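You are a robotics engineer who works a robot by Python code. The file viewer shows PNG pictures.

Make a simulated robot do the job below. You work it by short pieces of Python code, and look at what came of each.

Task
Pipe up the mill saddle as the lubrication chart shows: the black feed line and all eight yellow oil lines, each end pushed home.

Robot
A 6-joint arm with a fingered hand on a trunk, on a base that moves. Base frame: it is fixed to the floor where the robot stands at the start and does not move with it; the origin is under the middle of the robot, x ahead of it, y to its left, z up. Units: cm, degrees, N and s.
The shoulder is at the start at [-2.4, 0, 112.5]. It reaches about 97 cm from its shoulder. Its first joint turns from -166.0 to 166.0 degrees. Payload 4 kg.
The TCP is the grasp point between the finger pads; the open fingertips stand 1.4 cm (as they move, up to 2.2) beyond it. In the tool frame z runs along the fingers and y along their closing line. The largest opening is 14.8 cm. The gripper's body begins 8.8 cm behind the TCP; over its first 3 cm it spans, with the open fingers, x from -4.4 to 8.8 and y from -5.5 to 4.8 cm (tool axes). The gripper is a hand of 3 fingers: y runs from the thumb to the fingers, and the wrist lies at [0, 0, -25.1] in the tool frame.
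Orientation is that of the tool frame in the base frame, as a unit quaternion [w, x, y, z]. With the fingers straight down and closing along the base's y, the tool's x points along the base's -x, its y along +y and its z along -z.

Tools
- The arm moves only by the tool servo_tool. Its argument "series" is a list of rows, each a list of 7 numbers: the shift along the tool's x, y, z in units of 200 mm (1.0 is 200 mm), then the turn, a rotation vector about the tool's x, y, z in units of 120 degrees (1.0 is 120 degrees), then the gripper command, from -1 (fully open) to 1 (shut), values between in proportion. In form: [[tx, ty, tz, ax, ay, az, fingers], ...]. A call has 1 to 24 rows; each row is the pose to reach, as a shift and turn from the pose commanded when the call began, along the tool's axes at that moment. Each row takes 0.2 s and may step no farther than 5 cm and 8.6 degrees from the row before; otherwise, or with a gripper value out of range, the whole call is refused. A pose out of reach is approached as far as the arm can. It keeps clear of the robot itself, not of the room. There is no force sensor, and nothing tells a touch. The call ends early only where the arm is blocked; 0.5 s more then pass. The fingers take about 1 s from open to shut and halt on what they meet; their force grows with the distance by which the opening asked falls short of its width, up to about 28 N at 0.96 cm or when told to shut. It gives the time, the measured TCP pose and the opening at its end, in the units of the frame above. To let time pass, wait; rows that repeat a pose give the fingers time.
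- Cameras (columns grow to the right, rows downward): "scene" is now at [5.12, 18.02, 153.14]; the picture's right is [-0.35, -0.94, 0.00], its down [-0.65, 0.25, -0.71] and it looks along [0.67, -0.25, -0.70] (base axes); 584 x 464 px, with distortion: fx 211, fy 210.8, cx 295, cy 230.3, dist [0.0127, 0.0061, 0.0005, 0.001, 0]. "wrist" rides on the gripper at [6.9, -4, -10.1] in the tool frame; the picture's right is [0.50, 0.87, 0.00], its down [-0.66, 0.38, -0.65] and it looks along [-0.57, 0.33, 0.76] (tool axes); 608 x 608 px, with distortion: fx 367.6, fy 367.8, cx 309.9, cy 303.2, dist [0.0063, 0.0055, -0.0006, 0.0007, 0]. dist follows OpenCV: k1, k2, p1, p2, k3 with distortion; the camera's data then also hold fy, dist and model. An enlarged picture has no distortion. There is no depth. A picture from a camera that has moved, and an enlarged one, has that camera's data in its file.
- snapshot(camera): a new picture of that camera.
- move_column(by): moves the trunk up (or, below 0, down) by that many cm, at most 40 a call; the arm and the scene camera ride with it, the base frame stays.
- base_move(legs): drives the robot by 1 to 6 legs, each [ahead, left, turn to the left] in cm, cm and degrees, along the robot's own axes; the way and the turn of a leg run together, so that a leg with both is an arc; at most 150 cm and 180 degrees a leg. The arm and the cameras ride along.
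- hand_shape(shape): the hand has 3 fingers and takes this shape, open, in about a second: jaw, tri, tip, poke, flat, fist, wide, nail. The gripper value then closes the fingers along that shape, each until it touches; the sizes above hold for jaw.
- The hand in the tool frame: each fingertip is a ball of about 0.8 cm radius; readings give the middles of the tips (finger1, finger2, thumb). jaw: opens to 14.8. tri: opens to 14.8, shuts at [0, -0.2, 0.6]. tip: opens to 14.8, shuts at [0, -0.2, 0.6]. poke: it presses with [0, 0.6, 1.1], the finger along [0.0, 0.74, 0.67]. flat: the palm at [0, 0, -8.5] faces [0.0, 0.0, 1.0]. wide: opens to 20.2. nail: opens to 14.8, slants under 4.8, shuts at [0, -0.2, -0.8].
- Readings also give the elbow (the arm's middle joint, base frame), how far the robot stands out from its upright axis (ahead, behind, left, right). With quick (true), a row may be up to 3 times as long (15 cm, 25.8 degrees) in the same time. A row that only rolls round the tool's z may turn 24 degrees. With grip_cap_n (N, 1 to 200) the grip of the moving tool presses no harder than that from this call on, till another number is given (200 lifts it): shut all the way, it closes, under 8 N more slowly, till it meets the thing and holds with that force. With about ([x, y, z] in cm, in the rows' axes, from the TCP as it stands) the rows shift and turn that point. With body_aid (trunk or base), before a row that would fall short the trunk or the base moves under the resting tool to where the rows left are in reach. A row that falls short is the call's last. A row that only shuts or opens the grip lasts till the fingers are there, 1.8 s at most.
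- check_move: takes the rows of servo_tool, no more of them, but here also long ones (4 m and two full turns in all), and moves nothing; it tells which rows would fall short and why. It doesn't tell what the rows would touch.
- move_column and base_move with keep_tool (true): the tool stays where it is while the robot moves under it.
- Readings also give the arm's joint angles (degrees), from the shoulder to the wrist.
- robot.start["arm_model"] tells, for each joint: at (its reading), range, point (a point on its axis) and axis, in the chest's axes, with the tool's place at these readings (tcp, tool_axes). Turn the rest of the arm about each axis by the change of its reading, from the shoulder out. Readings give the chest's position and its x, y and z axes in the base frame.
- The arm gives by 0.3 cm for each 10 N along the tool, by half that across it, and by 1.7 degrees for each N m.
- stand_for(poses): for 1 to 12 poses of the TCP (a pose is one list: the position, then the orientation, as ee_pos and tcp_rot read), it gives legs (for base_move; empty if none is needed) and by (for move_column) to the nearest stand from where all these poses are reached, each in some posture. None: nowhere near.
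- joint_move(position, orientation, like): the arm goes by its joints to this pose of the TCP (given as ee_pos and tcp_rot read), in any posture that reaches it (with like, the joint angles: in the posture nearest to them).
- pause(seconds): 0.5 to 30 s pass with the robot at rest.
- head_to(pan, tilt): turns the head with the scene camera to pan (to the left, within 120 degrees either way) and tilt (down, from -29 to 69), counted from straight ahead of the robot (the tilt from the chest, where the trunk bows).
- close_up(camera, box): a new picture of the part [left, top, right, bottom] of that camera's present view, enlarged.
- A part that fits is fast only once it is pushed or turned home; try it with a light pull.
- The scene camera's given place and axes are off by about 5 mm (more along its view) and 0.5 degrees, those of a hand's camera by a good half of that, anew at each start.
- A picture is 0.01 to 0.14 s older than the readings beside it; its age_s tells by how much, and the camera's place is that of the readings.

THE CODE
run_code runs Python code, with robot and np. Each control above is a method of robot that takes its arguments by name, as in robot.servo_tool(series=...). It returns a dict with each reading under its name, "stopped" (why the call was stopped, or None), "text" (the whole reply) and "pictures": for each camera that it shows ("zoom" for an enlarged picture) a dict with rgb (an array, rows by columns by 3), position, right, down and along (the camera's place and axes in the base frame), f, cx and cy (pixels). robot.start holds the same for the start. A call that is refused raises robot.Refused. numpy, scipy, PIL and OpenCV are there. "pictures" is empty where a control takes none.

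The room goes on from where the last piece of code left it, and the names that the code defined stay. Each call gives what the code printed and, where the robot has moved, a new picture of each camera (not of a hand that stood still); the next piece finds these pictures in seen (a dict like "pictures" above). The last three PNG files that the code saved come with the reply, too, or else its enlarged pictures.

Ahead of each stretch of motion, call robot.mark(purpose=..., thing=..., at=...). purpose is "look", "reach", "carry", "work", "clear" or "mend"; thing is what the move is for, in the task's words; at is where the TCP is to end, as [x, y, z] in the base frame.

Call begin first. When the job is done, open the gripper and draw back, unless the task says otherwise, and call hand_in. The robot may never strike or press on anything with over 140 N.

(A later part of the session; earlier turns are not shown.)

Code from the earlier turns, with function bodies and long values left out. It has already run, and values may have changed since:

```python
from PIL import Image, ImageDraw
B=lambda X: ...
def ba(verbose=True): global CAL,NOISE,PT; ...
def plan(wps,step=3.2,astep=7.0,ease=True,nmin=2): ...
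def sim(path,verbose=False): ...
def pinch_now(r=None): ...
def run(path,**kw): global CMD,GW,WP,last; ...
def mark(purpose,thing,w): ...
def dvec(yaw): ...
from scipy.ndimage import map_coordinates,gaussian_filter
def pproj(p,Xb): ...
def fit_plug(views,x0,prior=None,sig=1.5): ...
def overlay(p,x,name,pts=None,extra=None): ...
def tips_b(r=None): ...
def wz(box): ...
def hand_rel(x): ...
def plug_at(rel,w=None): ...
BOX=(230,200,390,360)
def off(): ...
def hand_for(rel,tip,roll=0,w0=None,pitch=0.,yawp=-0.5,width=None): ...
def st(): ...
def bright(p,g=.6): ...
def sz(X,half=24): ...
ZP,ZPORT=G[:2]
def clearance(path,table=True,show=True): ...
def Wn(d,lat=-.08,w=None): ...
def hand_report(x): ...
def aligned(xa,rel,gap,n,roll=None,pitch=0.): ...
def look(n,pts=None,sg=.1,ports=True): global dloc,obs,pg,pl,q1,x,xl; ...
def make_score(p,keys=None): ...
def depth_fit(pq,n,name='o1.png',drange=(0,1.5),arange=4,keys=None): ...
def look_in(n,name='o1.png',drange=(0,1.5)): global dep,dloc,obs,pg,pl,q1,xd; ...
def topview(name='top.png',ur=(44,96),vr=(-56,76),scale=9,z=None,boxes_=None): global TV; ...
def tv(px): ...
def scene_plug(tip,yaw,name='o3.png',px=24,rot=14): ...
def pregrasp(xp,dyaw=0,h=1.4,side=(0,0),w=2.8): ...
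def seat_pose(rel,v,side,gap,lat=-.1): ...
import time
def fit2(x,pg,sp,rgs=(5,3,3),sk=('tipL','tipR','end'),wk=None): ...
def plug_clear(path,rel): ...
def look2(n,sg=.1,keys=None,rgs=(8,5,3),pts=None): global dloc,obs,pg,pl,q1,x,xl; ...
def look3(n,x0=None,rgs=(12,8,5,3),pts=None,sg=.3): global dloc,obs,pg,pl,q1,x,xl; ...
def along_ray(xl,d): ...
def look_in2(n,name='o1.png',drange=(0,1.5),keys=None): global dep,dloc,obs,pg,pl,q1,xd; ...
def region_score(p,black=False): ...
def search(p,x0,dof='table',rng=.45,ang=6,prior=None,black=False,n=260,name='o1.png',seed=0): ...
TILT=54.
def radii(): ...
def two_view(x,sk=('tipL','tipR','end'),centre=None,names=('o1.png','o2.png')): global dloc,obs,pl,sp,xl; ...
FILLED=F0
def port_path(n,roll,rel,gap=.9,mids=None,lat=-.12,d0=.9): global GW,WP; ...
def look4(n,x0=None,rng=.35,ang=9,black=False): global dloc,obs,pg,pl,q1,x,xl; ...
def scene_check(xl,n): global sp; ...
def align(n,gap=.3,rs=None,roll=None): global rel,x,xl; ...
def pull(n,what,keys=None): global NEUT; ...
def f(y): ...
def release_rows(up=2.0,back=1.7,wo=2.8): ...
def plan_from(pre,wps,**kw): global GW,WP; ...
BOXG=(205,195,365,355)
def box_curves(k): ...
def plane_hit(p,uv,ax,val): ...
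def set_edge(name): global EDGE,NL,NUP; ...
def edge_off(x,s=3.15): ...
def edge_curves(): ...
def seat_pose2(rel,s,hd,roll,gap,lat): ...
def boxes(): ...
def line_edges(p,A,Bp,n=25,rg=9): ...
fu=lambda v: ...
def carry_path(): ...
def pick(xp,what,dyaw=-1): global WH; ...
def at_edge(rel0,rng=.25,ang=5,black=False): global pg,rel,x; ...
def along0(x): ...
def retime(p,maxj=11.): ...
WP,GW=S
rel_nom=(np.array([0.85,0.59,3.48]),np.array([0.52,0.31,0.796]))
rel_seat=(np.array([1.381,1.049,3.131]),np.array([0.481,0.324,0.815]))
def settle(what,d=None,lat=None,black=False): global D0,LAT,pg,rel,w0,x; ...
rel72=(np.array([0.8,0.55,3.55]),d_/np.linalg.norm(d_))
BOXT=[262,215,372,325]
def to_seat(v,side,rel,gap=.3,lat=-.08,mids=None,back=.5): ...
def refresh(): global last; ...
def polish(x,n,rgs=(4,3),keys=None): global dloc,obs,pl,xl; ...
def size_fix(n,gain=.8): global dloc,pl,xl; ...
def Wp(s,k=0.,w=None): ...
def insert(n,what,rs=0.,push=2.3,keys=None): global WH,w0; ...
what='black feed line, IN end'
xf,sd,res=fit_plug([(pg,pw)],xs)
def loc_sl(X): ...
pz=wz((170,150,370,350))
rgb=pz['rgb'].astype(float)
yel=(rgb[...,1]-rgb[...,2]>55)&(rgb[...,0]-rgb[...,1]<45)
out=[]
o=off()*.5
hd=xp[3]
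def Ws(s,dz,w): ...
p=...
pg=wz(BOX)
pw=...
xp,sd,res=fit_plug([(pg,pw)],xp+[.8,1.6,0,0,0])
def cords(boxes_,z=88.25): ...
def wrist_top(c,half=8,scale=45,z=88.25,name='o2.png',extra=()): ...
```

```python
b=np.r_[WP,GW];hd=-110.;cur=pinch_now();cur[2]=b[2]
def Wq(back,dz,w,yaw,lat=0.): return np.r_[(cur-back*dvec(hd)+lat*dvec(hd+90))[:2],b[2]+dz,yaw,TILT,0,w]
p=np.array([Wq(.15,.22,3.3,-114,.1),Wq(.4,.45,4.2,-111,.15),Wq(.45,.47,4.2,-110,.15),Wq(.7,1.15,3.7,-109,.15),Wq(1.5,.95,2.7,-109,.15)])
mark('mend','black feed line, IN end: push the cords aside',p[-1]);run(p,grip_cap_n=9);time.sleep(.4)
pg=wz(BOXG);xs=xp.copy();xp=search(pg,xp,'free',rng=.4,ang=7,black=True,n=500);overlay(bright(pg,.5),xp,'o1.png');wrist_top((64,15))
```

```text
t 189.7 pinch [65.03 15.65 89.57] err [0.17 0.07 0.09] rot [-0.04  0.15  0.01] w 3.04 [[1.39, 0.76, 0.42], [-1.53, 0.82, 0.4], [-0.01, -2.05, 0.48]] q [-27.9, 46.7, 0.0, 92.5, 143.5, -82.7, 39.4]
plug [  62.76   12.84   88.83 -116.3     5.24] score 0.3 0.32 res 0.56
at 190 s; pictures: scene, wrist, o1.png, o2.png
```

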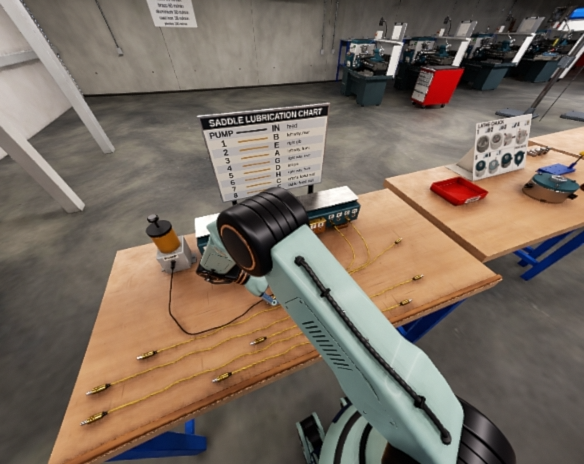

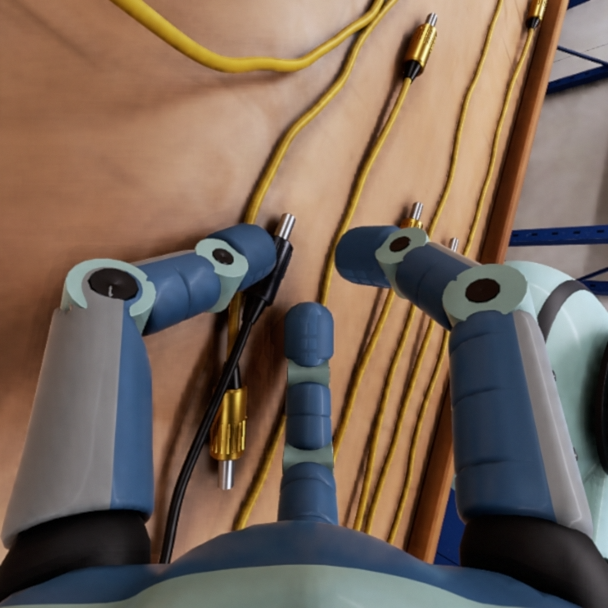

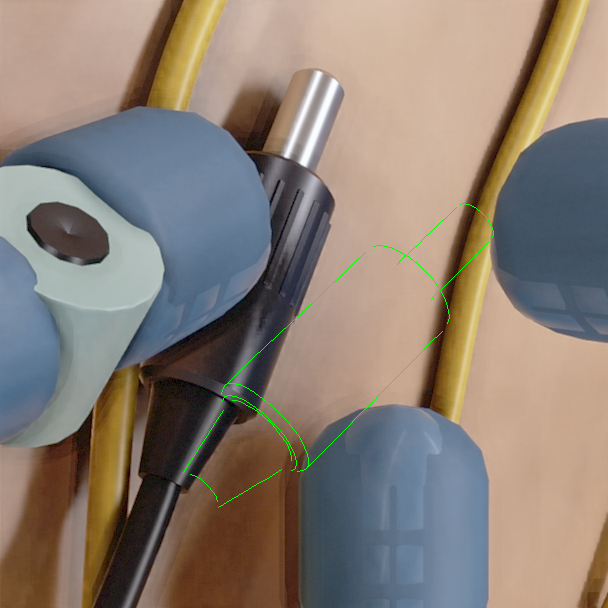

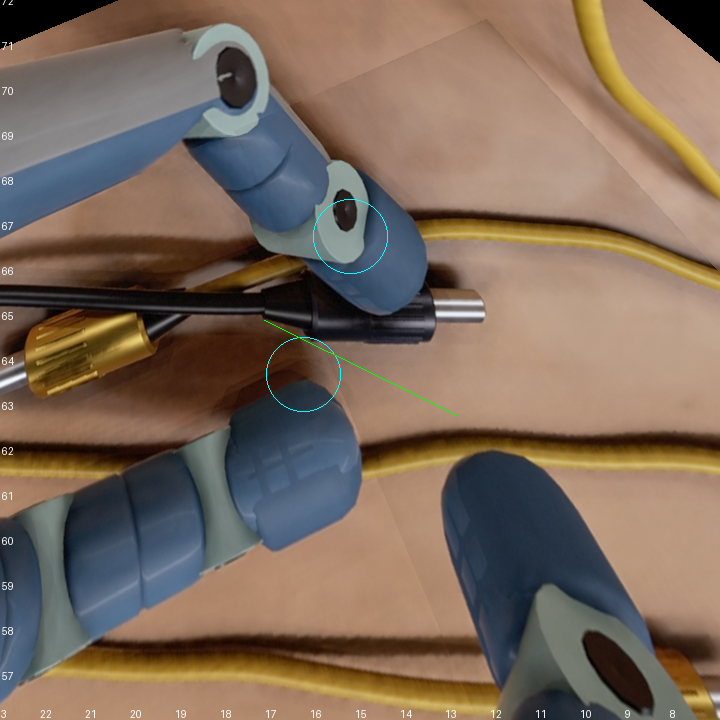

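```python
pw={'ch1':[(150,368),(190,371),(230,386),(257,405)],'rear':[(160,381),(200,385),(235,405)],'bodyL':[(266,395),(300,300),(331,212)],'front':[(262,153),(300,164),(328,190)],'bootL':[(229,425),(195,478)],'bootR':[(150,398),(139,462)],'cord':[(148,476),(178,483)],'end':[(303,70),(325,71),(342,85)],'tipL':[(340,105),(317,163)],'tipR':[(290,85),(266,143)]}
x0=np.r_[65.7,12.4,ZP,-92,0]
xf,sd,res=fit_plug([(pg,pw)],x0);print('free',xf.round(2),sd.round(2),np.abs(res).mean().round(2))
xp,sd,res=fit_plug([(pg,pw)],x0,lambda y:[(y[2]-ZP)/.01,y[4]/.3]);print('table',xp.round(2),np.abs(res).mean().round(2));overlay(bright(pg,.5),xp,'o1.png')
pts=cords([(170,150,370,350),(150,280,350,480)]);print([loc_sl(np.r_[a,0]) for a in pts if 65.5<a[0]<68 and 10<a[1]<19])
```

```text
free [ 65.44  12.52  88.58 -93.66  -4.5 ] [0.04 0.03 0.05 0.51 0.7 ] 1.01
table [ 65.47  12.49  88.62 -92.56  -2.75] 1.53
[(-0.43, 1.57), (1.12, 1.45), (1.23, 1.34), (4.47, 0.35), (4.62, 0.3), (4.76, 0.25), (5.2, 0.11), (4.45, 0.36), (4.6, 0.31), (4.74, 0.26), (4.89, 0.21), (5.02, 0.14)]
at 190 s; pictures: o1.png
```

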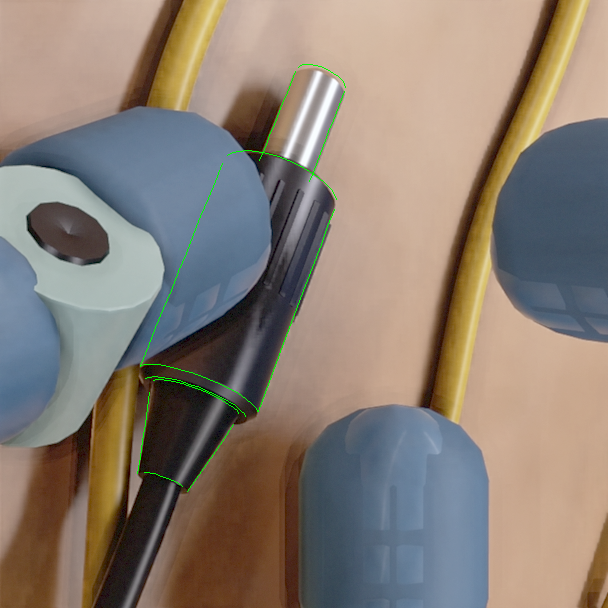

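```python
xp=(xp+xf)/2;hd=xp[3];o=off()*.4;WH=1.0
p=np.array([Ws(3.25,.85,3.1),Ws(3.25,.5,3.1),Ws(3.25,.28,3.1),Ws(3.25,.1,2.5),Ws(3.25,0,2.0),Ws(3.25,-.1,1.),Ws(3.25,-.1,1.)]);p[0,3]=-101;p[1,3]=-95
mark('reach',what,p[-1]);run(p,grip_cap_n=5);print(radii());time.sleep(.4)
pg=wz(BOX);overlay(bright(pg,.5),plug_at(rel_nom),'o1.png')
```

```text
t 191.8 pinch [65.66 15.7  88.55] err [ 0.08 -0.02  0.06] rot [-0.09 -0.08  0.34] w 2.14 [[1.0, 0.54, 0.29], [-1.19, 0.85, 0.42], [0.02, -1.34, 0.31]] q [-31.5, 44.8, 0.0, 100.7, 132.6, -74.8, 38.4]
[1.14 1.46 1.34]
at 192 s; pictures: scene, wrist, o1.png
```

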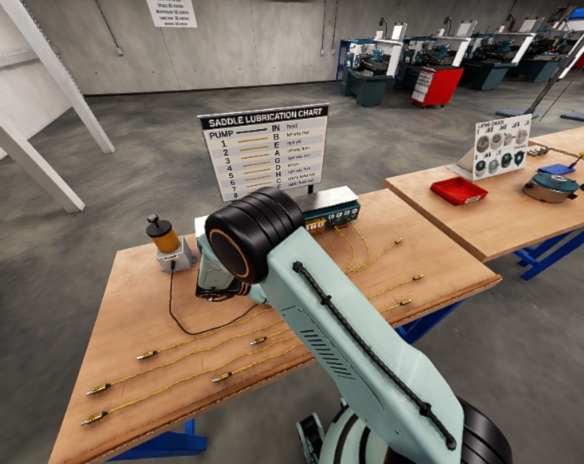

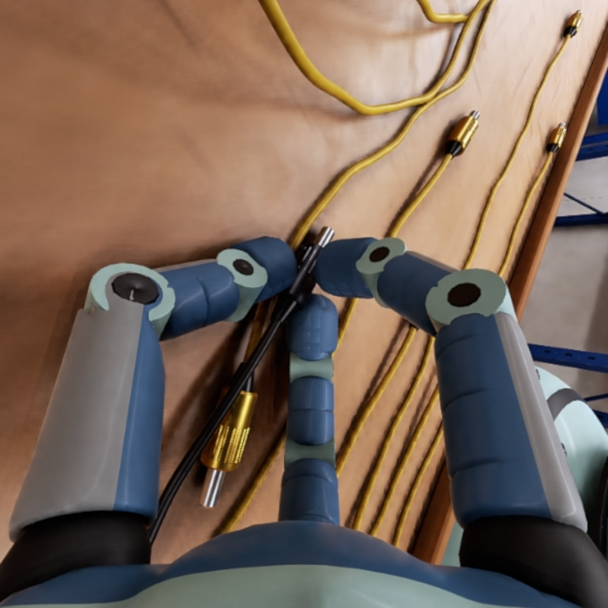

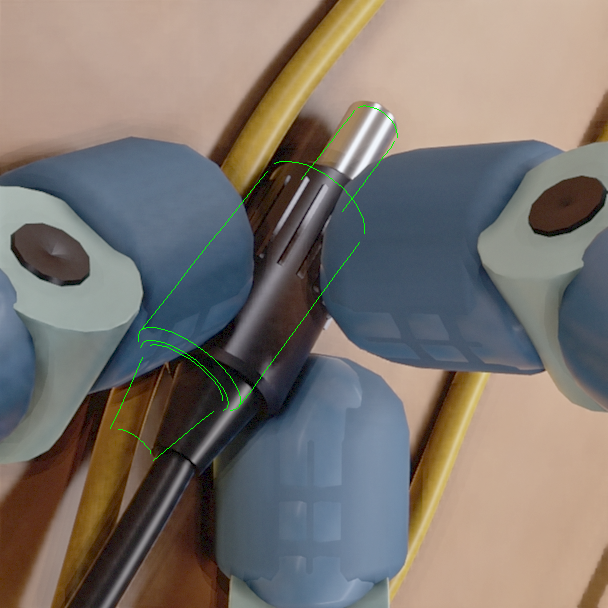

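```python
pw={'ch1':[(222,352),(250,364),(272,388)],'rear':[(210,365),(235,377),(255,398)],'bodyL':[(288,395),(305,358),(325,322)],'front':[(300,164),(325,166),(342,178)],'bootL':[(246,422),(208,465)],'bootR':[(180,375),(162,430)],'cord':[(172,451),(192,463)],'end':[(355,102),(378,103),(396,120)],'tipL':[(392,135),(385,150)],'tipR':[(343,115),(318,158)],'bodyR':[(268,180),(250,215)]}
x,sd,res=fit_plug([(pg,pw)],plug_at(rel_nom));print('free',x.round(2),sd.round(2),np.abs(res).mean().round(2));hand_report(x);overlay(bright(pg,.5),x,'o1.png');print(hand_rel(x))
```

```text
free [ 65.45  12.13  88.33 -88.32  -3.17] [0.04 0.05 0.06 0.53 0.61] 0.93
f1 [2.69 0.28 1.86] | f2 [ 3.63 -1.02  0.33] | th [3.55 1.48 0.35] rel tilt 57.3 rel yaw 4.4
(array([0.872, 0.539, 3.594]), array([0.506, 0.202, 0.839]))
at 192 s; pictures: o1.png
```

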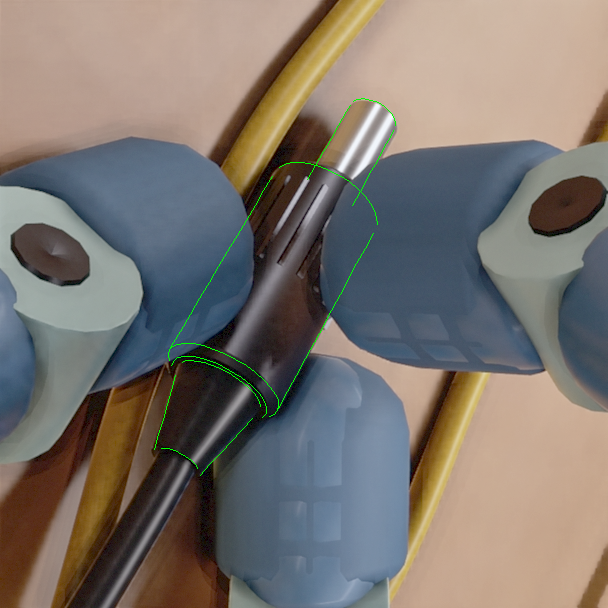

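```python
rel=(np.array([1.15,0.45,3.3]),hand_rel(x)[1])
ws,p,ok=to_seat(18.,-1,rel_nom,gap=.45,back=0.);print(p.round(1))
mark('carry',what,ws);run(p[:2]);time.sleep(.3);print(radii())
```

```text
{'n': 11, 'err': np.float64(0.0), 'maxstep': np.float64(3.6), 'j6': (-77, -75), 'j4': 104, 'end': array([-31.,  44.,   0.,  86., 109., -76.,  63.])}
clear {'manifold': (1.01, 'f2', 8)}
plug clear (np.float64(0.46), 'manifold', 10)
[[ 65.6  15.7  89.3 -93.   54.    0.8   1. ]
 [ 65.7  15.7  91.6 -92.7  54.    4.    1. ]
 [ 67.2  16.   93.6 -92.3  53.9   8.4   1. ]
 [ 69.4  16.3  94.9 -92.   53.8  12.3   1. ]
 [ 71.6  16.7  96.1 -91.7  53.7  16.3   1. ]
 [ 73.9  17.1  97.2 -91.4  53.6  20.7   1. ]
 [ 76.2  17.6  98.3 -90.9  53.4  25.6   1. ]
 [ 78.6  18.   99.3 -90.5  53.3  30.7   1. ]
 [ 81.1  18.3  99.9 -90.1  53.2  35.9   1. ]
 [ 83.2  18.3  99.1 -89.9  53.2  39.9   1. ]
 [ 83.8  18.3  98.6 -89.9  53.2  41.    1. ]]
t 192.7 pinch [65.77 15.77 91.92] err [0.11 0.03 0.28] rot [ 0.17 -0.19 -0.18] w 1.85 [[1.03, 0.59, 0.38], [-1.23, 0.82, 0.45], [0.0, -1.47, 0.41]] q [-32.4, 40.0, 0.0, 103.6, 131.4, -75.4, 41.3]
[1.19 1.48 1.47]
at 193 s; pictures: scene, wrist
```

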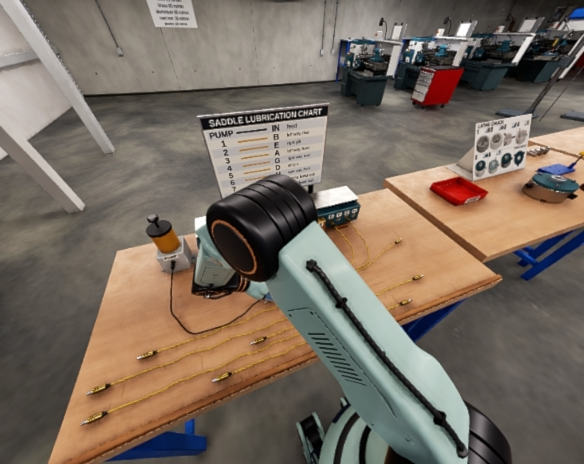

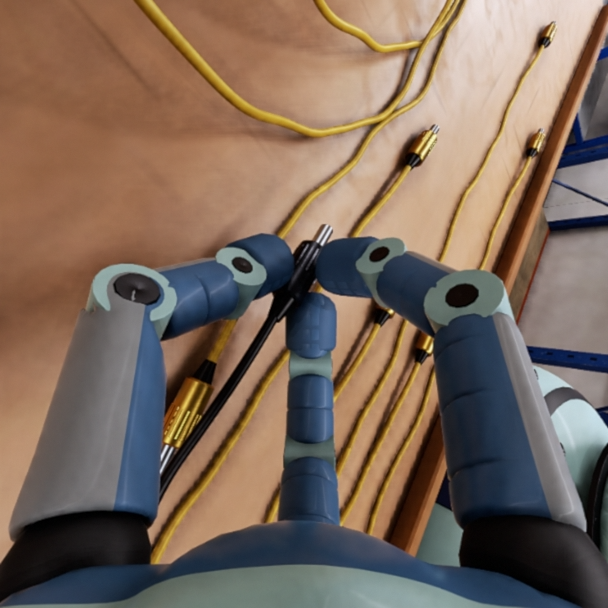

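```python
run(p[2:]);time.sleep(.5);print(radii())
pg=wz(BOX);x=search(pg,plug_at(rel),'free',rng=.25,ang=5,black=True,name=None);hand_report(x);print(edge_off(x),edge_off(x,1.4))
overlay(bright(pg,.5),x,'o1.png',extra=edge_curves())
sp=sz(x[:3],14);overlay(bright(sp,.8),x,'o2.png',extra=edge_curves())
```

```text
t 195.0 pinch [83.63 18.41 98.54] err [-0.14  0.07 -0.04] rot [-0.36  0.12 -0.01] w 1.72 [[0.98, 0.48, 0.4], [-1.23, 0.82, 0.45], [0.0, -1.47, 0.41]] q [-30.8, 44.7, 0.0, 85.4, 109.0, -76.4, 62.6]
[1.09 1.48 1.47]
plug [ 83.98  14.9   98.62 -82.94   1.47] score 0.35 0.38 res 0.7
f1 [2.57 0.05 1.68] | f2 [ 3.62 -1.25  0.2 ] | th [3.43 1.35 0.15] rel tilt 56.9 rel yaw 6.0
(0.79, -0.19) (0.67, 0.02)
at 195 s; pictures: scene, wrist, o1.png, o2.png
```

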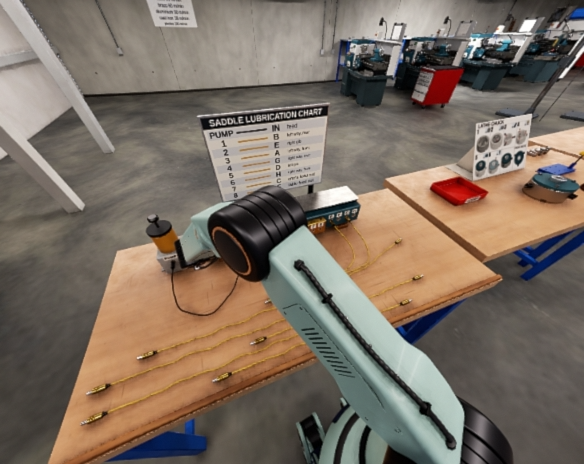

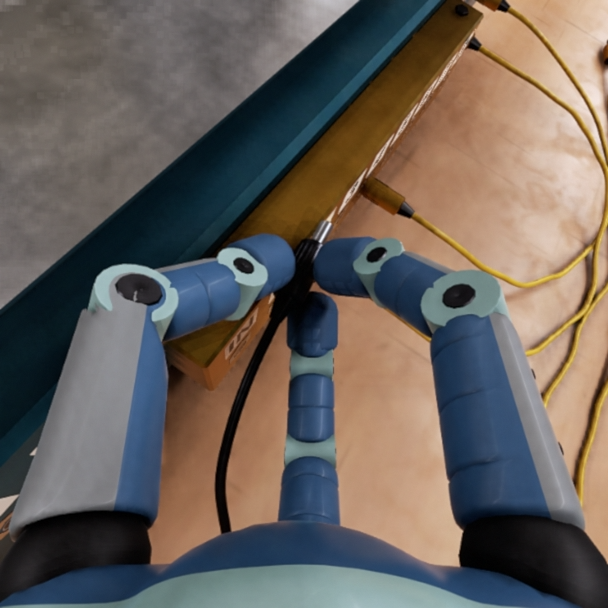

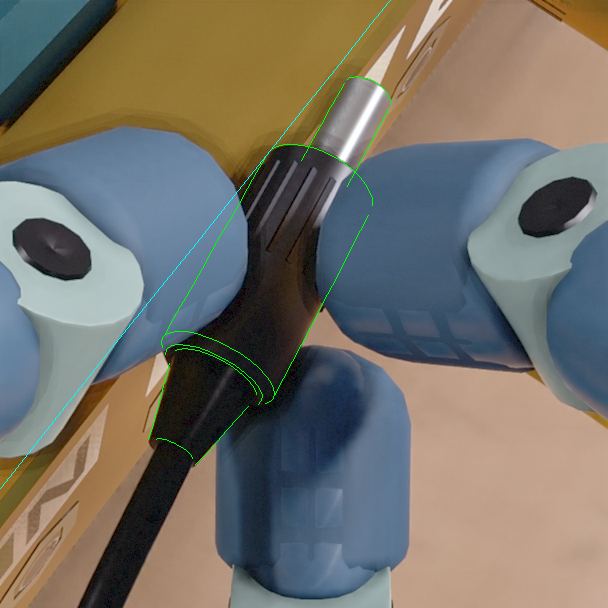

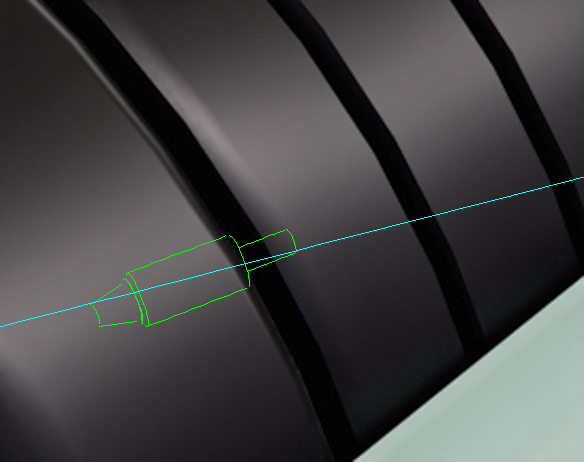

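```python
w0=np.r_[WP,WH];w0[3]-=4.5;D0=1.42;LAT=.0
mark('work',what+': settle plug in the grip',Wn(D0,LAT))
a=Wn(.35,LAT);a[3]+=1.5
run([a,Wn(.7,LAT),Wn(.9,LAT)],grip_cap_n=5)
run([Wn(1.12,LAT),Wn(1.33,LAT),Wn(D0,LAT)],grip_cap_n=1);print(radii());time.sleep(.6)
pg=wz(BOX);x=search(pg,plug_at(rel_seat),'free',rng=.35,ang=7,black=True,name=None,n=500);hand_report(x);print(edge_off(x),edge_off(x,1.4),hand_rel(x))
overlay(bright(pg,.5),x,'o1.png',extra=edge_curves())
```

```text
t 196.1 pinch [84.31 18.47 98.01] err [-0.06  0.13  0.11] rot [ 0.11 -0.11 -0.02] w 1.66 [[0.98, 0.48, 0.4], [-1.1, 0.94, 0.41], [0.0, -1.47, 0.41]] q [-30.2, 47.8, 0.0, 79.3, 112.1, -79.4, 61.4]
t 197.1 pinch [84.67 18.38 97.54] err [-0.03  0.03  0.03] rot [ 0.07 -0.04  0.12] w 1.45 [[1.18, 0.7, 0.5], [-1.21, 0.66, 0.45], [0.0, -1.5, 0.64]] q [-29.9, 48.6, 0.0, 78.4, 112.0, -79.3, 61.1]
[1.37 1.38 1.5 ]
plug [ 84.52  14.63  98.14 -86.04  -0.65] score 0.26 0.27 res 0.8
f1 [ 2.61 -0.25  1.2 ] | f2 [ 3.84 -1.29 -0.56] | th [ 3.44  1.16 -0.69] rel tilt 59.0 rel yaw 5.8
(0.04, 0.12) (-0.06, 0.21) (array([1.661, 0.425, 3.319]), array([0.494, 0.168, 0.853]))
at 197 s; pictures: scene, wrist, o1.png
```

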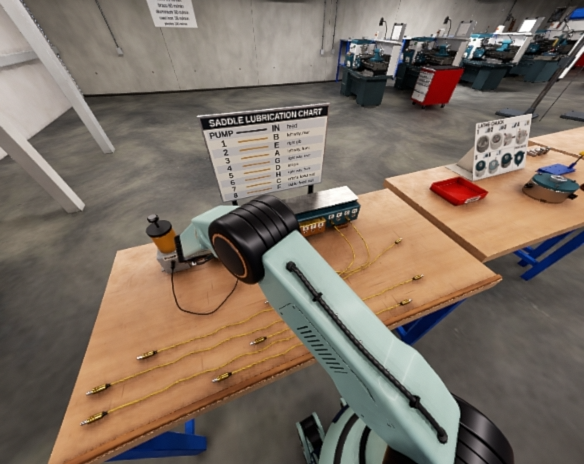

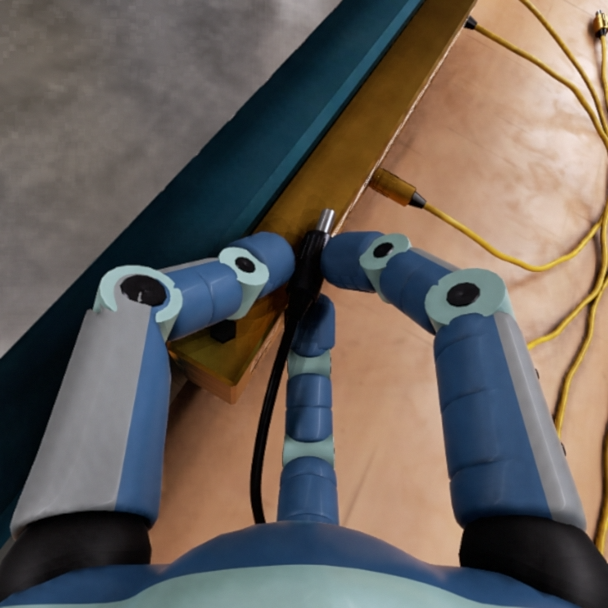

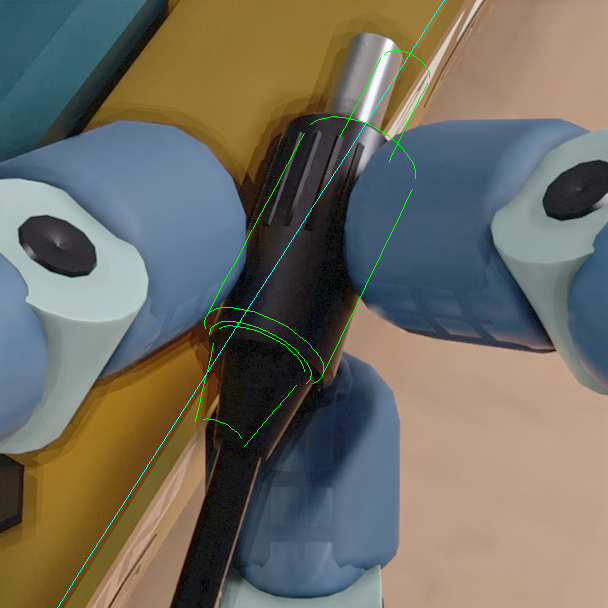

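```python
pw={'front':[(290,121),(320,112),(358,120)],'end':[(356,36),(380,33),(400,48)],'tipR':[(346,55),(328,108)],'tipL':[(400,62),(383,125)],'bodyR':[(275,145),(250,225)],'bodyL':[(358,300),(337,372)],'bootR':[(221,360),(216,430)],'bootL':[(303,402),(268,452)],'cord':[(224,440),(252,450)]}
x,sd,res=fit_plug([(pg,pw)],x);print('free',x.round(2),sd.round(2),np.abs(res).mean().round(2));hand_report(x);overlay(bright(pg,.4),x,'o1.png',extra=edge_curves());print(hand_rel(x),edge_off(x,3.7),edge_off(x,1.4))
```

```text
free [ 84.87  14.79  98.43 -78.84   2.42] [0.01 0.05 0.05 0.18 0.89] 0.69
f1 [ 2.59 -0.37  1.12] | f2 [ 3.87 -1.27 -0.69] | th [ 3.15  1.11 -0.81] rel tilt 61.5 rel yaw 13.2
(array([ 1.778, -0.017,  3.169]), array([0.516, 0.034, 0.856])) (0.22, 0.06) (-0.02, 0.48)
at 197 s; pictures: o1.png
```

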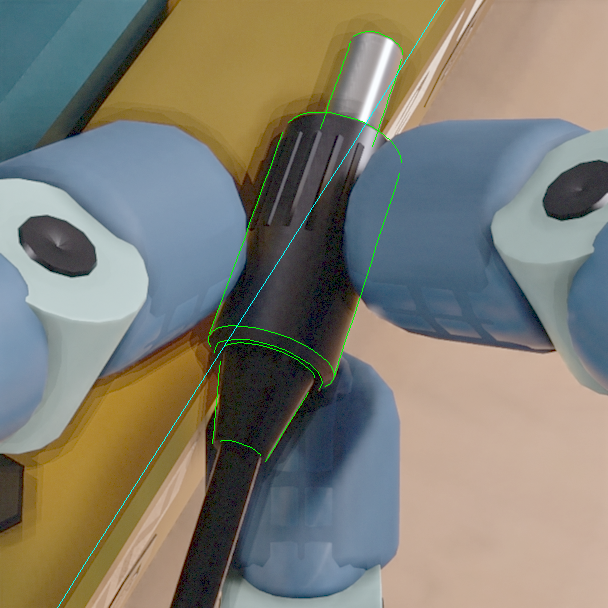

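```python
WH=.6;a=Wn(D0-.05,LAT,WH);a[3]+=3;a[5]+=0;b_=Wn(D0-.5,LAT,WH);b_[3]+=5;c_=Wn(D0-1.2,LAT-.2,WH);c_[3]+=7
mark('carry',what,c_);run([a,a,b_,c_],grip_cap_n=7);time.sleep(.8);print(radii())
pg=wz(BOXT);overlay(bright(pg,.45),plug_at(rel72),'o1.png')
```

```text
t 198.4 pinch [83.69 18.43 98.24] err [-0.08  0.09 -0.05] rot [-0.1  -0.17 -0.08] w 1.25 [[1.1, 0.74, 0.62], [-0.99, 0.55, 0.55], [0.08, -1.37, 0.51]] q [-30.7, 43.6, 0.0, 88.1, 106.9, -74.0, 63.8]
[1.33 1.13 1.37]
at 198 s; pictures: scene, wrist, o1.png
```

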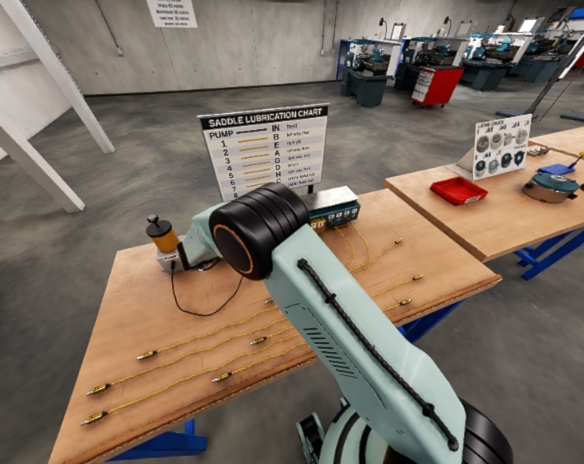

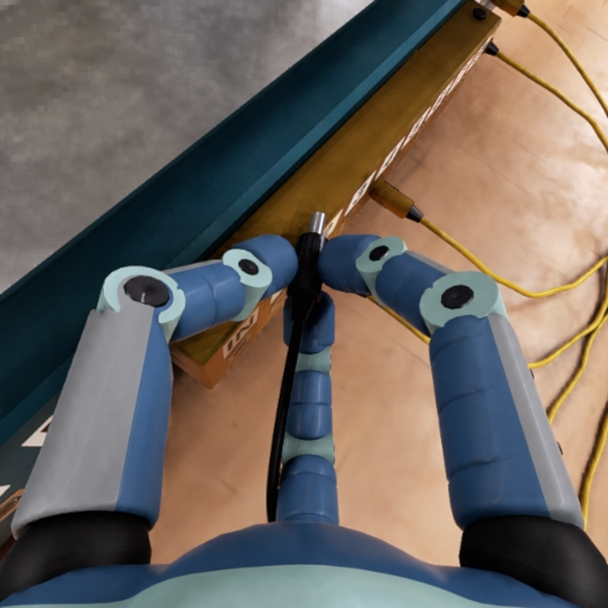

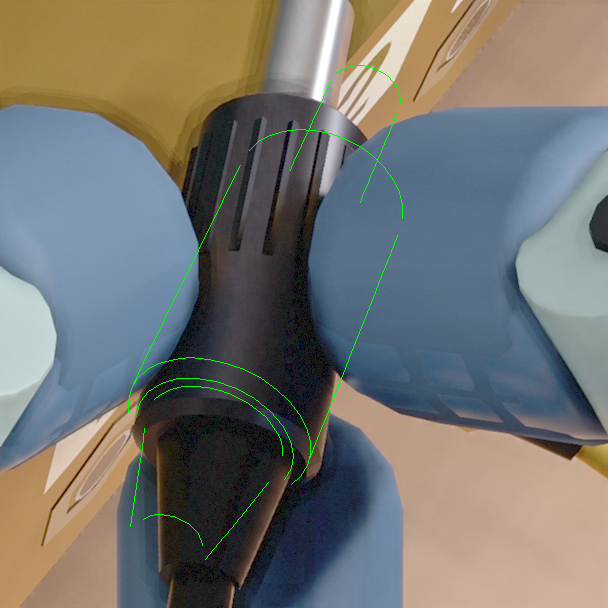

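```python
pw={'front':[(215,113),(250,95),(290,94),(330,105),(358,128)],'tipR':[(279,5),(266,85)],'tipL':[(351,15),(334,95)],'bodyR':[(200,140),(186,190)],'bodyL':[(334,390),(324,460)],'ch1':[(160,402),(215,397),(275,410),(312,440)],'rear':[(170,422),(215,415),(265,428),(290,455)],'bootR':[(157,450),(160,570)],'bootL':[(283,490),(246,578)],'cord':[(178,573),(205,569),(230,582)]}
x,sd,res=fit_plug([(pg,pw)],plug_at((np.array([1.5,-.3,3.3]),np.array([.4,-.05,.915]))));print('free',x.round(2),sd.round(2),np.abs(res).mean().round(2));hand_report(x);overlay(bright(pg,.4),x,'o1.png');print(hand_rel(x))
```

```text
free [ 84.59  15.09  98.71 -65.88  -4.24] [0.01 0.   0.02 0.15 0.32] 1.65
f1 [ 2.63 -0.38  1.17] | f2 [ 3.5  -1.08 -0.61] | th [ 3.05  1.07 -0.63] rel tilt 71.0 rel yaw 13.1
(array([ 1.321, -0.221,  3.355]), array([ 0.388, -0.037,  0.921]))
at 198 s; pictures: o1.png
```

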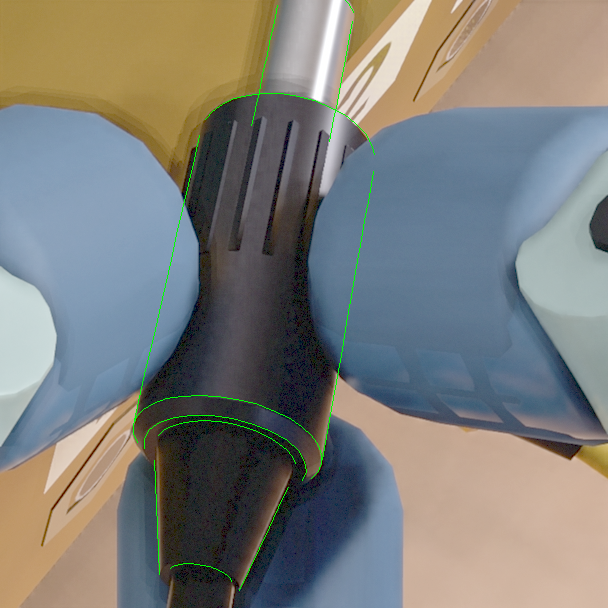

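```python
rel=hand_rel(x);d_=rel[1]*.7+rel72[1]*.3;relm=(rel[0]*.7+rel72[0]*.3,d_/np.linalg.norm(d_))
wt=hand_for(relm,PT['IN']-[1.0,0,0],10,width=.6);m3=wt.copy();m3[0]-=.8;m3[2]+=.1;m3[3]-=2
p=plan([np.r_[81.,19,99,-70,57,34,.6],np.r_[78.7,20.3,96,-28,67,17,.6],m3,wt],step=2.6,astep=7);p=retime(p,13);p[:,6]=.6
print(wt.round(1),sim(p));cl=clearance(p);plug_clear(p,rel)
mark('carry',what+', to port IN',wt);run(p,grip_cap_n=9);time.sleep(.6);print(radii())
BOXT=[255,200,375,320];q1=pg=wz(BOXT);overlay(bright(pg,.45),plug_at(rel),'o1.png')
```

```text
[80.2 20.5 92.9 -9.  69.9 10.   0.6] {'n': 13, 'err': np.float64(0.0), 'maxstep': np.float64(9.6), 'j6': (-73, -62), 'j4': 131, 'end': array([-22.,  38.,   0., 130.,  29., -67.,  65.])}
clear {'manifold': (1.0, 'th', 0)}
plug clear (np.float64(0.77), 'manifold', 12)
t 201.4 pinch [80.24 20.45 92.93] err [ 0.03 -0.05  0.03] rot [ 0.12 -0.01 -0.04] w 1.3 [[1.08, 0.6, 0.51], [-0.99, 0.52, 0.33], [0.08, -1.37, 0.51]] q [-21.8, 37.6, 0.0, 130.1, 28.8, -66.9, 65.5]
[1.24 1.12 1.37]
at 201 s; pictures: scene, wrist, o1.png
```

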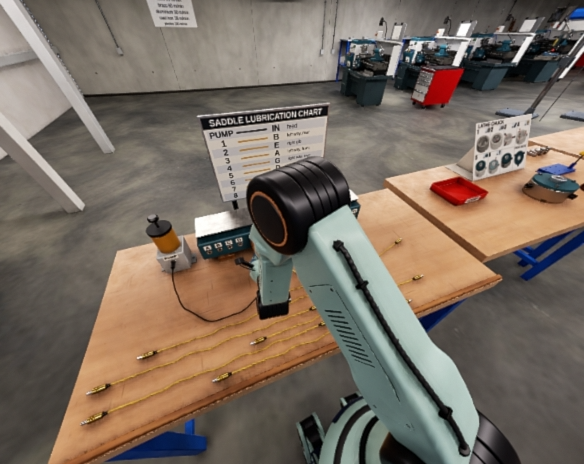

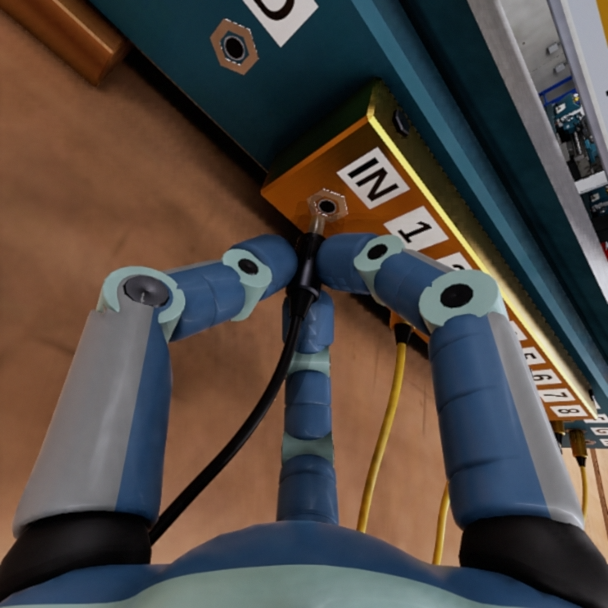

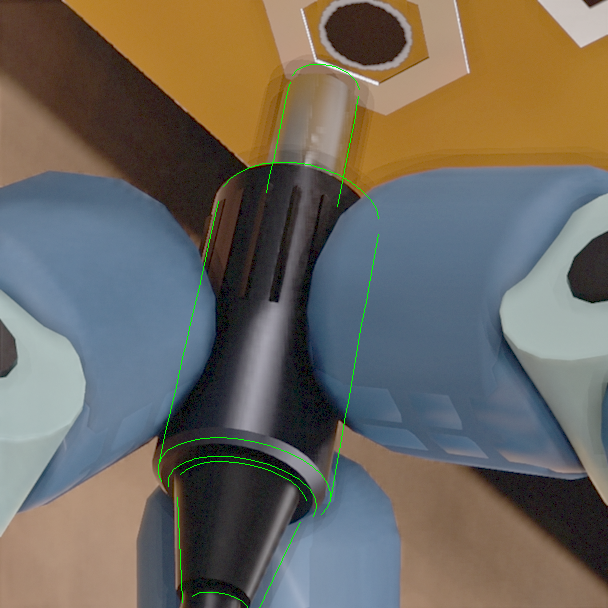

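```python
pw={'front':[(225,183),(255,166),(290,163),(325,171),(355,193)],'end':[(298,77),(322,71),(348,80)],'tipR':[(288,92),(274,155)],'tipL':[(357,100),(345,168)],'bodyR':[(214,205),(203,250)],'bodyL':[(340,425),(333,480)],'ch1':[(185,431),(235,429),(285,443),(322,475)],'rear':[(182,470),(225,461),(270,471),(296,492)],'bootR':[(174,490),(176,580)],'bootL':[(290,520),(255,590)]}
x,sd,res=fit_plug([(pg,pw)],plug_at(rel));print(x.round(2),sd.round(2),np.abs(res).mean().round(2))
x=polish(x,'IN',rgs=(3,),keys=('tipL','tipR','end','front','bodyL','bodyR','bootL','bootR','ch1','ch2'))
```

```text
[83.59 20.58 93.84  2.13 -0.03] [0.07 0.04 0.05 0.34 0.42] 1.34
[83.64 20.55 93.8   2.23  0.05] [0.05 0.03 0.03 0.29 0.45] 0.48
f1 [ 2.78 -0.22  1.17] | f2 [ 3.7  -1.02 -0.52] | th [ 3.11  1.08 -0.59] rel tilt 71.9 rel yaw 11.1
IN [ 0.   -0.14 -0.01] 0.344 0.009 True | D [ 0.   -0.12 -0.01] 0.343 0.008 True | 8 [0.   1.37 1.65] 0.631 0.129 False | 
loc [-0.074 -0.08  -0.021  0.031 -0.034  0.014] sd [0.023 0.025 0.03 ] chi [-0.5  0.   0.2 -0.2]
tip to hole [ 0.9  -0.26  0.01] [2.3 0.1] [ 1.2  -0.17  3.47]
at 201 s; pictures: o1.png
```

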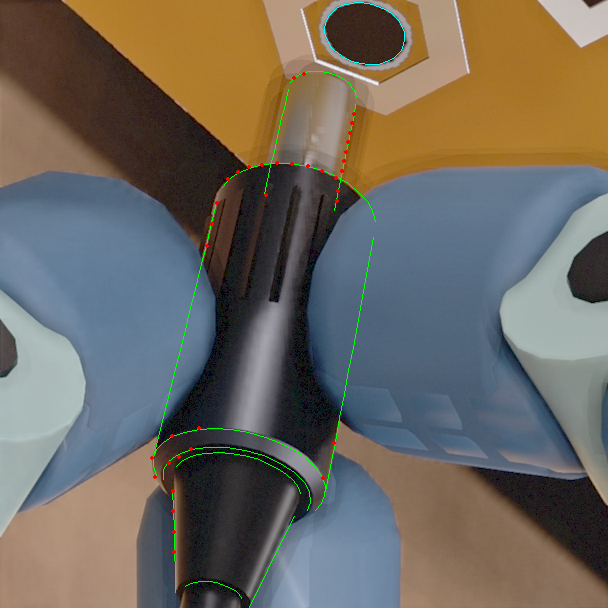

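```python
align('IN',gap=.3,rs=.05)
KB=('tipL','tipR','end','front','bodyL','bodyR','bootL','bootR','ch1')
q1=pg=wz(BOXT);x=polish(plug_at(rel),'IN',rgs=(5,3),keys=KB)
```

```text
[ 80.79  20.43  92.94 -11.82  69.84  10.     0.6 ]
clear {}
t 202.0 pinch [80.74 20.53 93.01] err [-0.05  0.1   0.07] rot [ 0.23 -0.06  0.15] w 1.3 [[1.08, 0.6, 0.51], [-0.99, 0.52, 0.33], [0.08, -1.37, 0.51]] q [-22.9, 38.1, 0.0, 128.2, 33.0, -66.1, 64.3]
[84.15 20.41 93.81 -0.83 -0.64] [0.05 0.03 0.04 0.2  0.32] 0.44
f1 [ 2.8  -0.18  1.19] | f2 [ 3.69 -1.   -0.5 ] | th [ 3.13  1.11 -0.57] rel tilt 72.4 rel yaw 10.5
IN [ 0.   -0.09  0.13] 0.344 0.035 False | D [ 0.   -0.11  0.14] 0.341 0.009 True | 
loc [-0.148  0.019 -0.023 -0.001 -0.047 -0.032] sd [0.027 0.043 0.058] chi [-0.3  0. ]
tip to hole [ 0.49 -0.13  0.08] [-0.8 -0.7] [ 1.18 -0.17  3.46]
at 202 s; pictures: scene, wrist, o1.png
```

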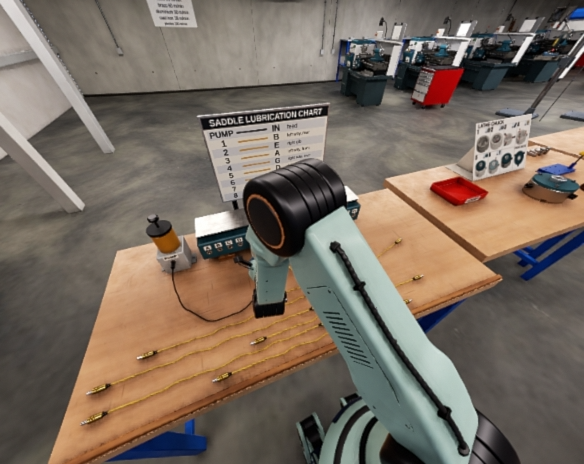

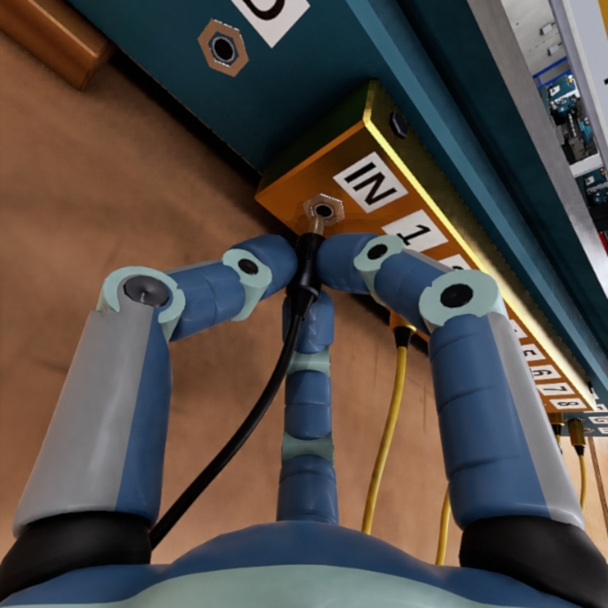

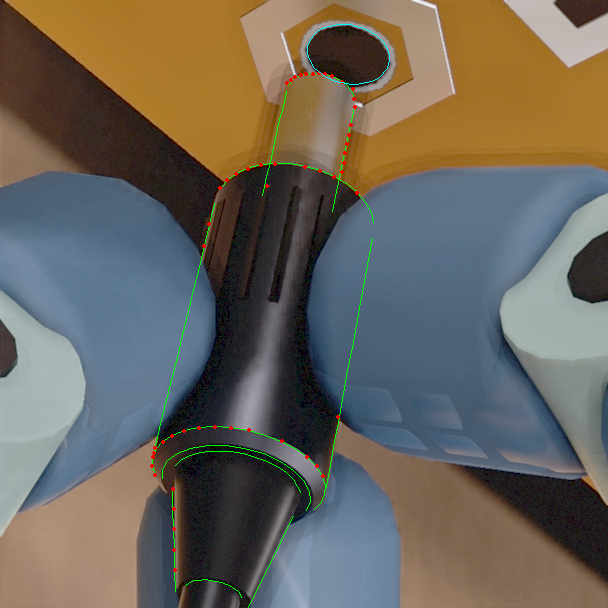

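```python
ok=insert('IN',what,rs=.07,push=2.4,keys=('front','bodyL','bodyR','bootL','bootR','ch1','ch2'));print(ok)
```

```text
t 203.2 pinch [81.65 20.35 93.12] err [-0.19  0.02  0.05] rot [0.11 0.07 0.08] w 1.35 [[1.08, 0.54, 0.49], [-0.99, 0.52, 0.33], [0.08, -1.37, 0.51]] q [-22.2, 38.0, 0.0, 126.8, 32.6, -64.7, 63.6]
numpy/_core/fromnumeric.py:3860: RuntimeWarning: Mean of empty slice.
  return _methods._mean(a, axis=axis, dtype=dtype,
numpy/_core/_methods.py:144: RuntimeWarning: invalid value encountered in scalar divide
  ret = ret.dtype.type(ret / rcount)
loc [-0.068 -0.03  -0.039  0.016 -0.023 -0.011] sd [0.027 0.041 0.059] chi [-0.1 -0.1]
IN depth 0.41 yaw,pitch [-0.1 -2.9] off [-0.04  0.04] score 0.6
f1 [ 2.8  -0.14  1.16] | f2 [ 3.6  -1.02 -0.54] | th [ 3.04  1.08 -0.6 ] rel tilt 74.7 rel yaw 10.4
cam [ 74.53  27.66 102.97]
t 204.7 pinch [82.69 20.33 93.12] err [-0.95  0.08  0.2 ] rot [ 0.12 -0.14  0.37] w 1.52 [[0.85, 0.57, 0.24], [-0.89, 0.42, 0.27], [0.03, -1.31, 0.42]] q [-21.3, 38.7, 0.0, 124.6, 31.9, -63.3, 62.9]
loc [-0.104 -0.034 -0.052  0.019 -0.034 -0.015] sd [0.028 0.039 0.059] chi [-0.2 -0.1]
IN depth 1.27 yaw,pitch [ 1.2 -3.4] off [ 0. -0.] score 0.46
f1 [ 2.97 -0.18  1.11] | f2 [ 3.47 -0.83 -0.43] | th [ 2.96  1.06 -0.53] rel tilt 75.5 rel yaw 11.3
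cam [ 75.55  27.62 102.9 ]
t 205.6 pinch [82.44 20.4  93.16] err [0.15 0.07 0.1 ] rot [ 0.19 -0.14  0.28] w 1.3 [[1.0, 0.54, 0.43], [-0.9, 0.46, 0.43], [-0.03, -1.31, 0.47]] q [-21.8, 38.5, 0.0, 125.5, 32.3, -64.1, 63.3]
loc [-0.063 -0.037 -0.041  0.018 -0.022 -0.008] sd [0.027 0.04  0.059] chi [-0.1 -0.1]
IN depth 1.3 yaw,pitch [ 1.8 -1.2] off [-0.01  0.01] score 0.46
f1 [ 2.97 -0.05  1.26] | f2 [ 3.62 -0.81 -0.35] | th [ 3.2   1.11 -0.49] rel tilt 73.4 rel yaw 12.3
cam [ 75.3   27.7  102.87]
True
at 206 s; pictures: scene, wrist, o1.png, o2.png, o3.png
```

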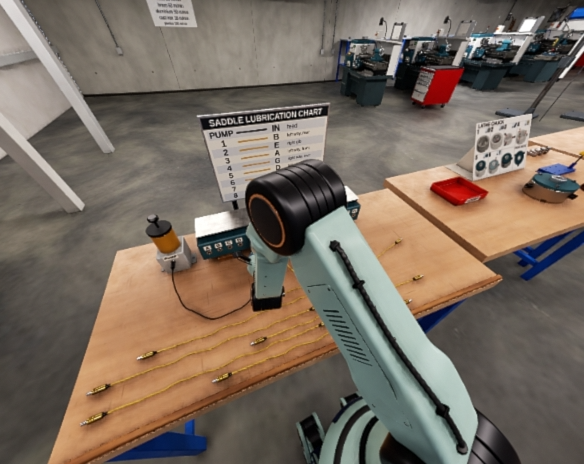

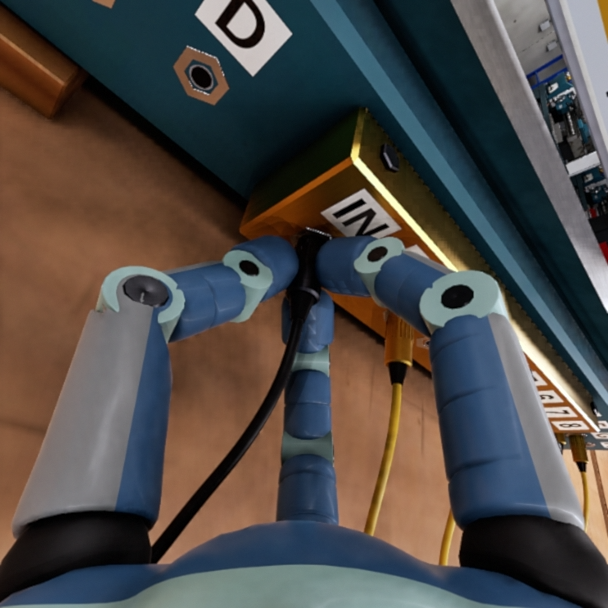

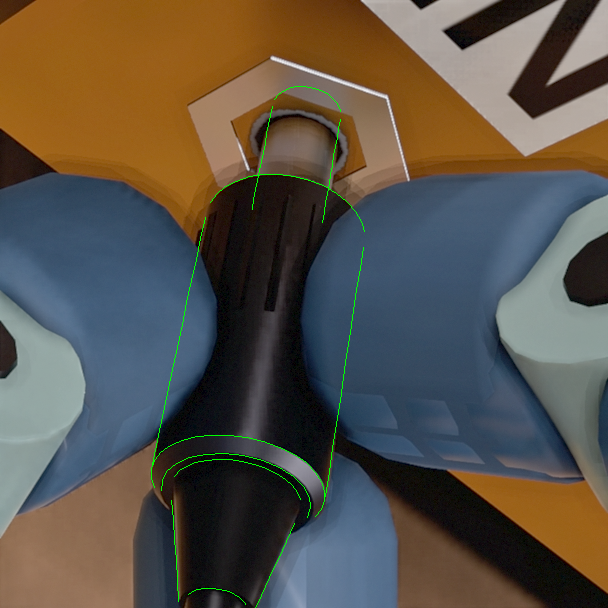

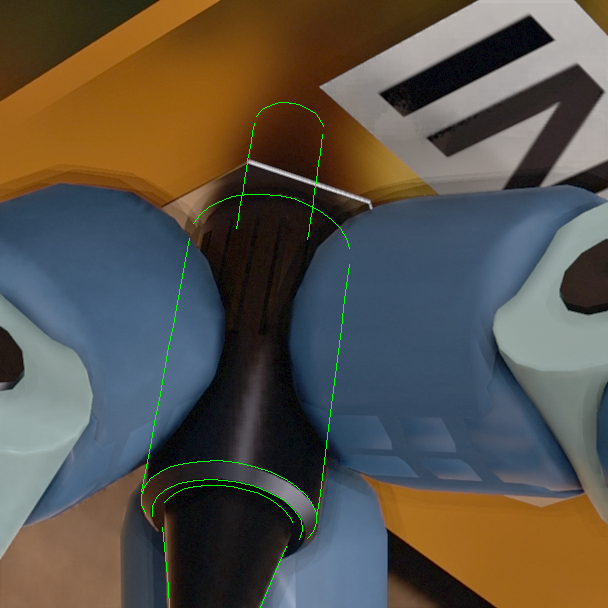

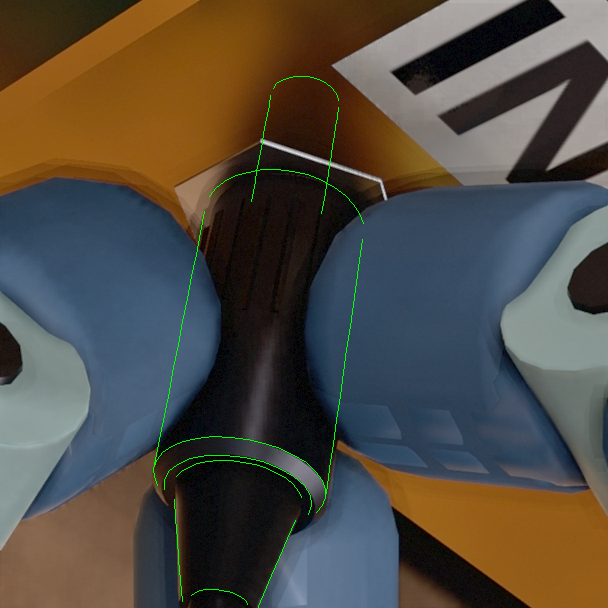

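```python
FILLED.add('IN');pre,c=release_rows()
d=np.r_[70.5,19,97,62,56,0,2.8]
p=plan_from(pre,[c,np.r_[76.5,20,98.3,15,60,3,2.8],d],step=3.6,astep=7.5);print(sim(p));cl=clearance(p[3:])
mark('clear',what,d);run(p,grip_cap_n=5);time.sleep(.3)
topview(ur=(46,96),vr=(-20,72),scale=12)
sp=sz(PT['P']-[.8,0,0],4);overlay(bright(sp,.55),None,'o2.png')
sp=sz(PT['IN']-[.8,1.5,0],4);overlay(bright(sp,.55),None,'o3.png');print(pproj(sp,PT['IN']),sp['f'])
```

```text
{'n': 15, 'err': np.float64(0.0), 'maxstep': np.float64(13.9), 'j6': (-64, -45), 'j4': 139, 'end': array([ 12.,  23.,   0., 128., -89., -54.,  86.])}
clear {}
t 208.9 pinch [70.55 18.9  96.93] err [ 0.05 -0.1  -0.07] rot [ 0.   -0.11 -0.32] w 2.71 [[1.89, 1.12, 0.55], [-1.8, 0.97, 0.55], [0.01, -2.2, 0.56]] q [12.4, 23.2, 0.0, 127.9, -88.8, -54.4, 86.0]
[[227.456 235.771]] 3403.6
at 209 s; pictures: scene, wrist, top.png, o2.png, o3.png
```

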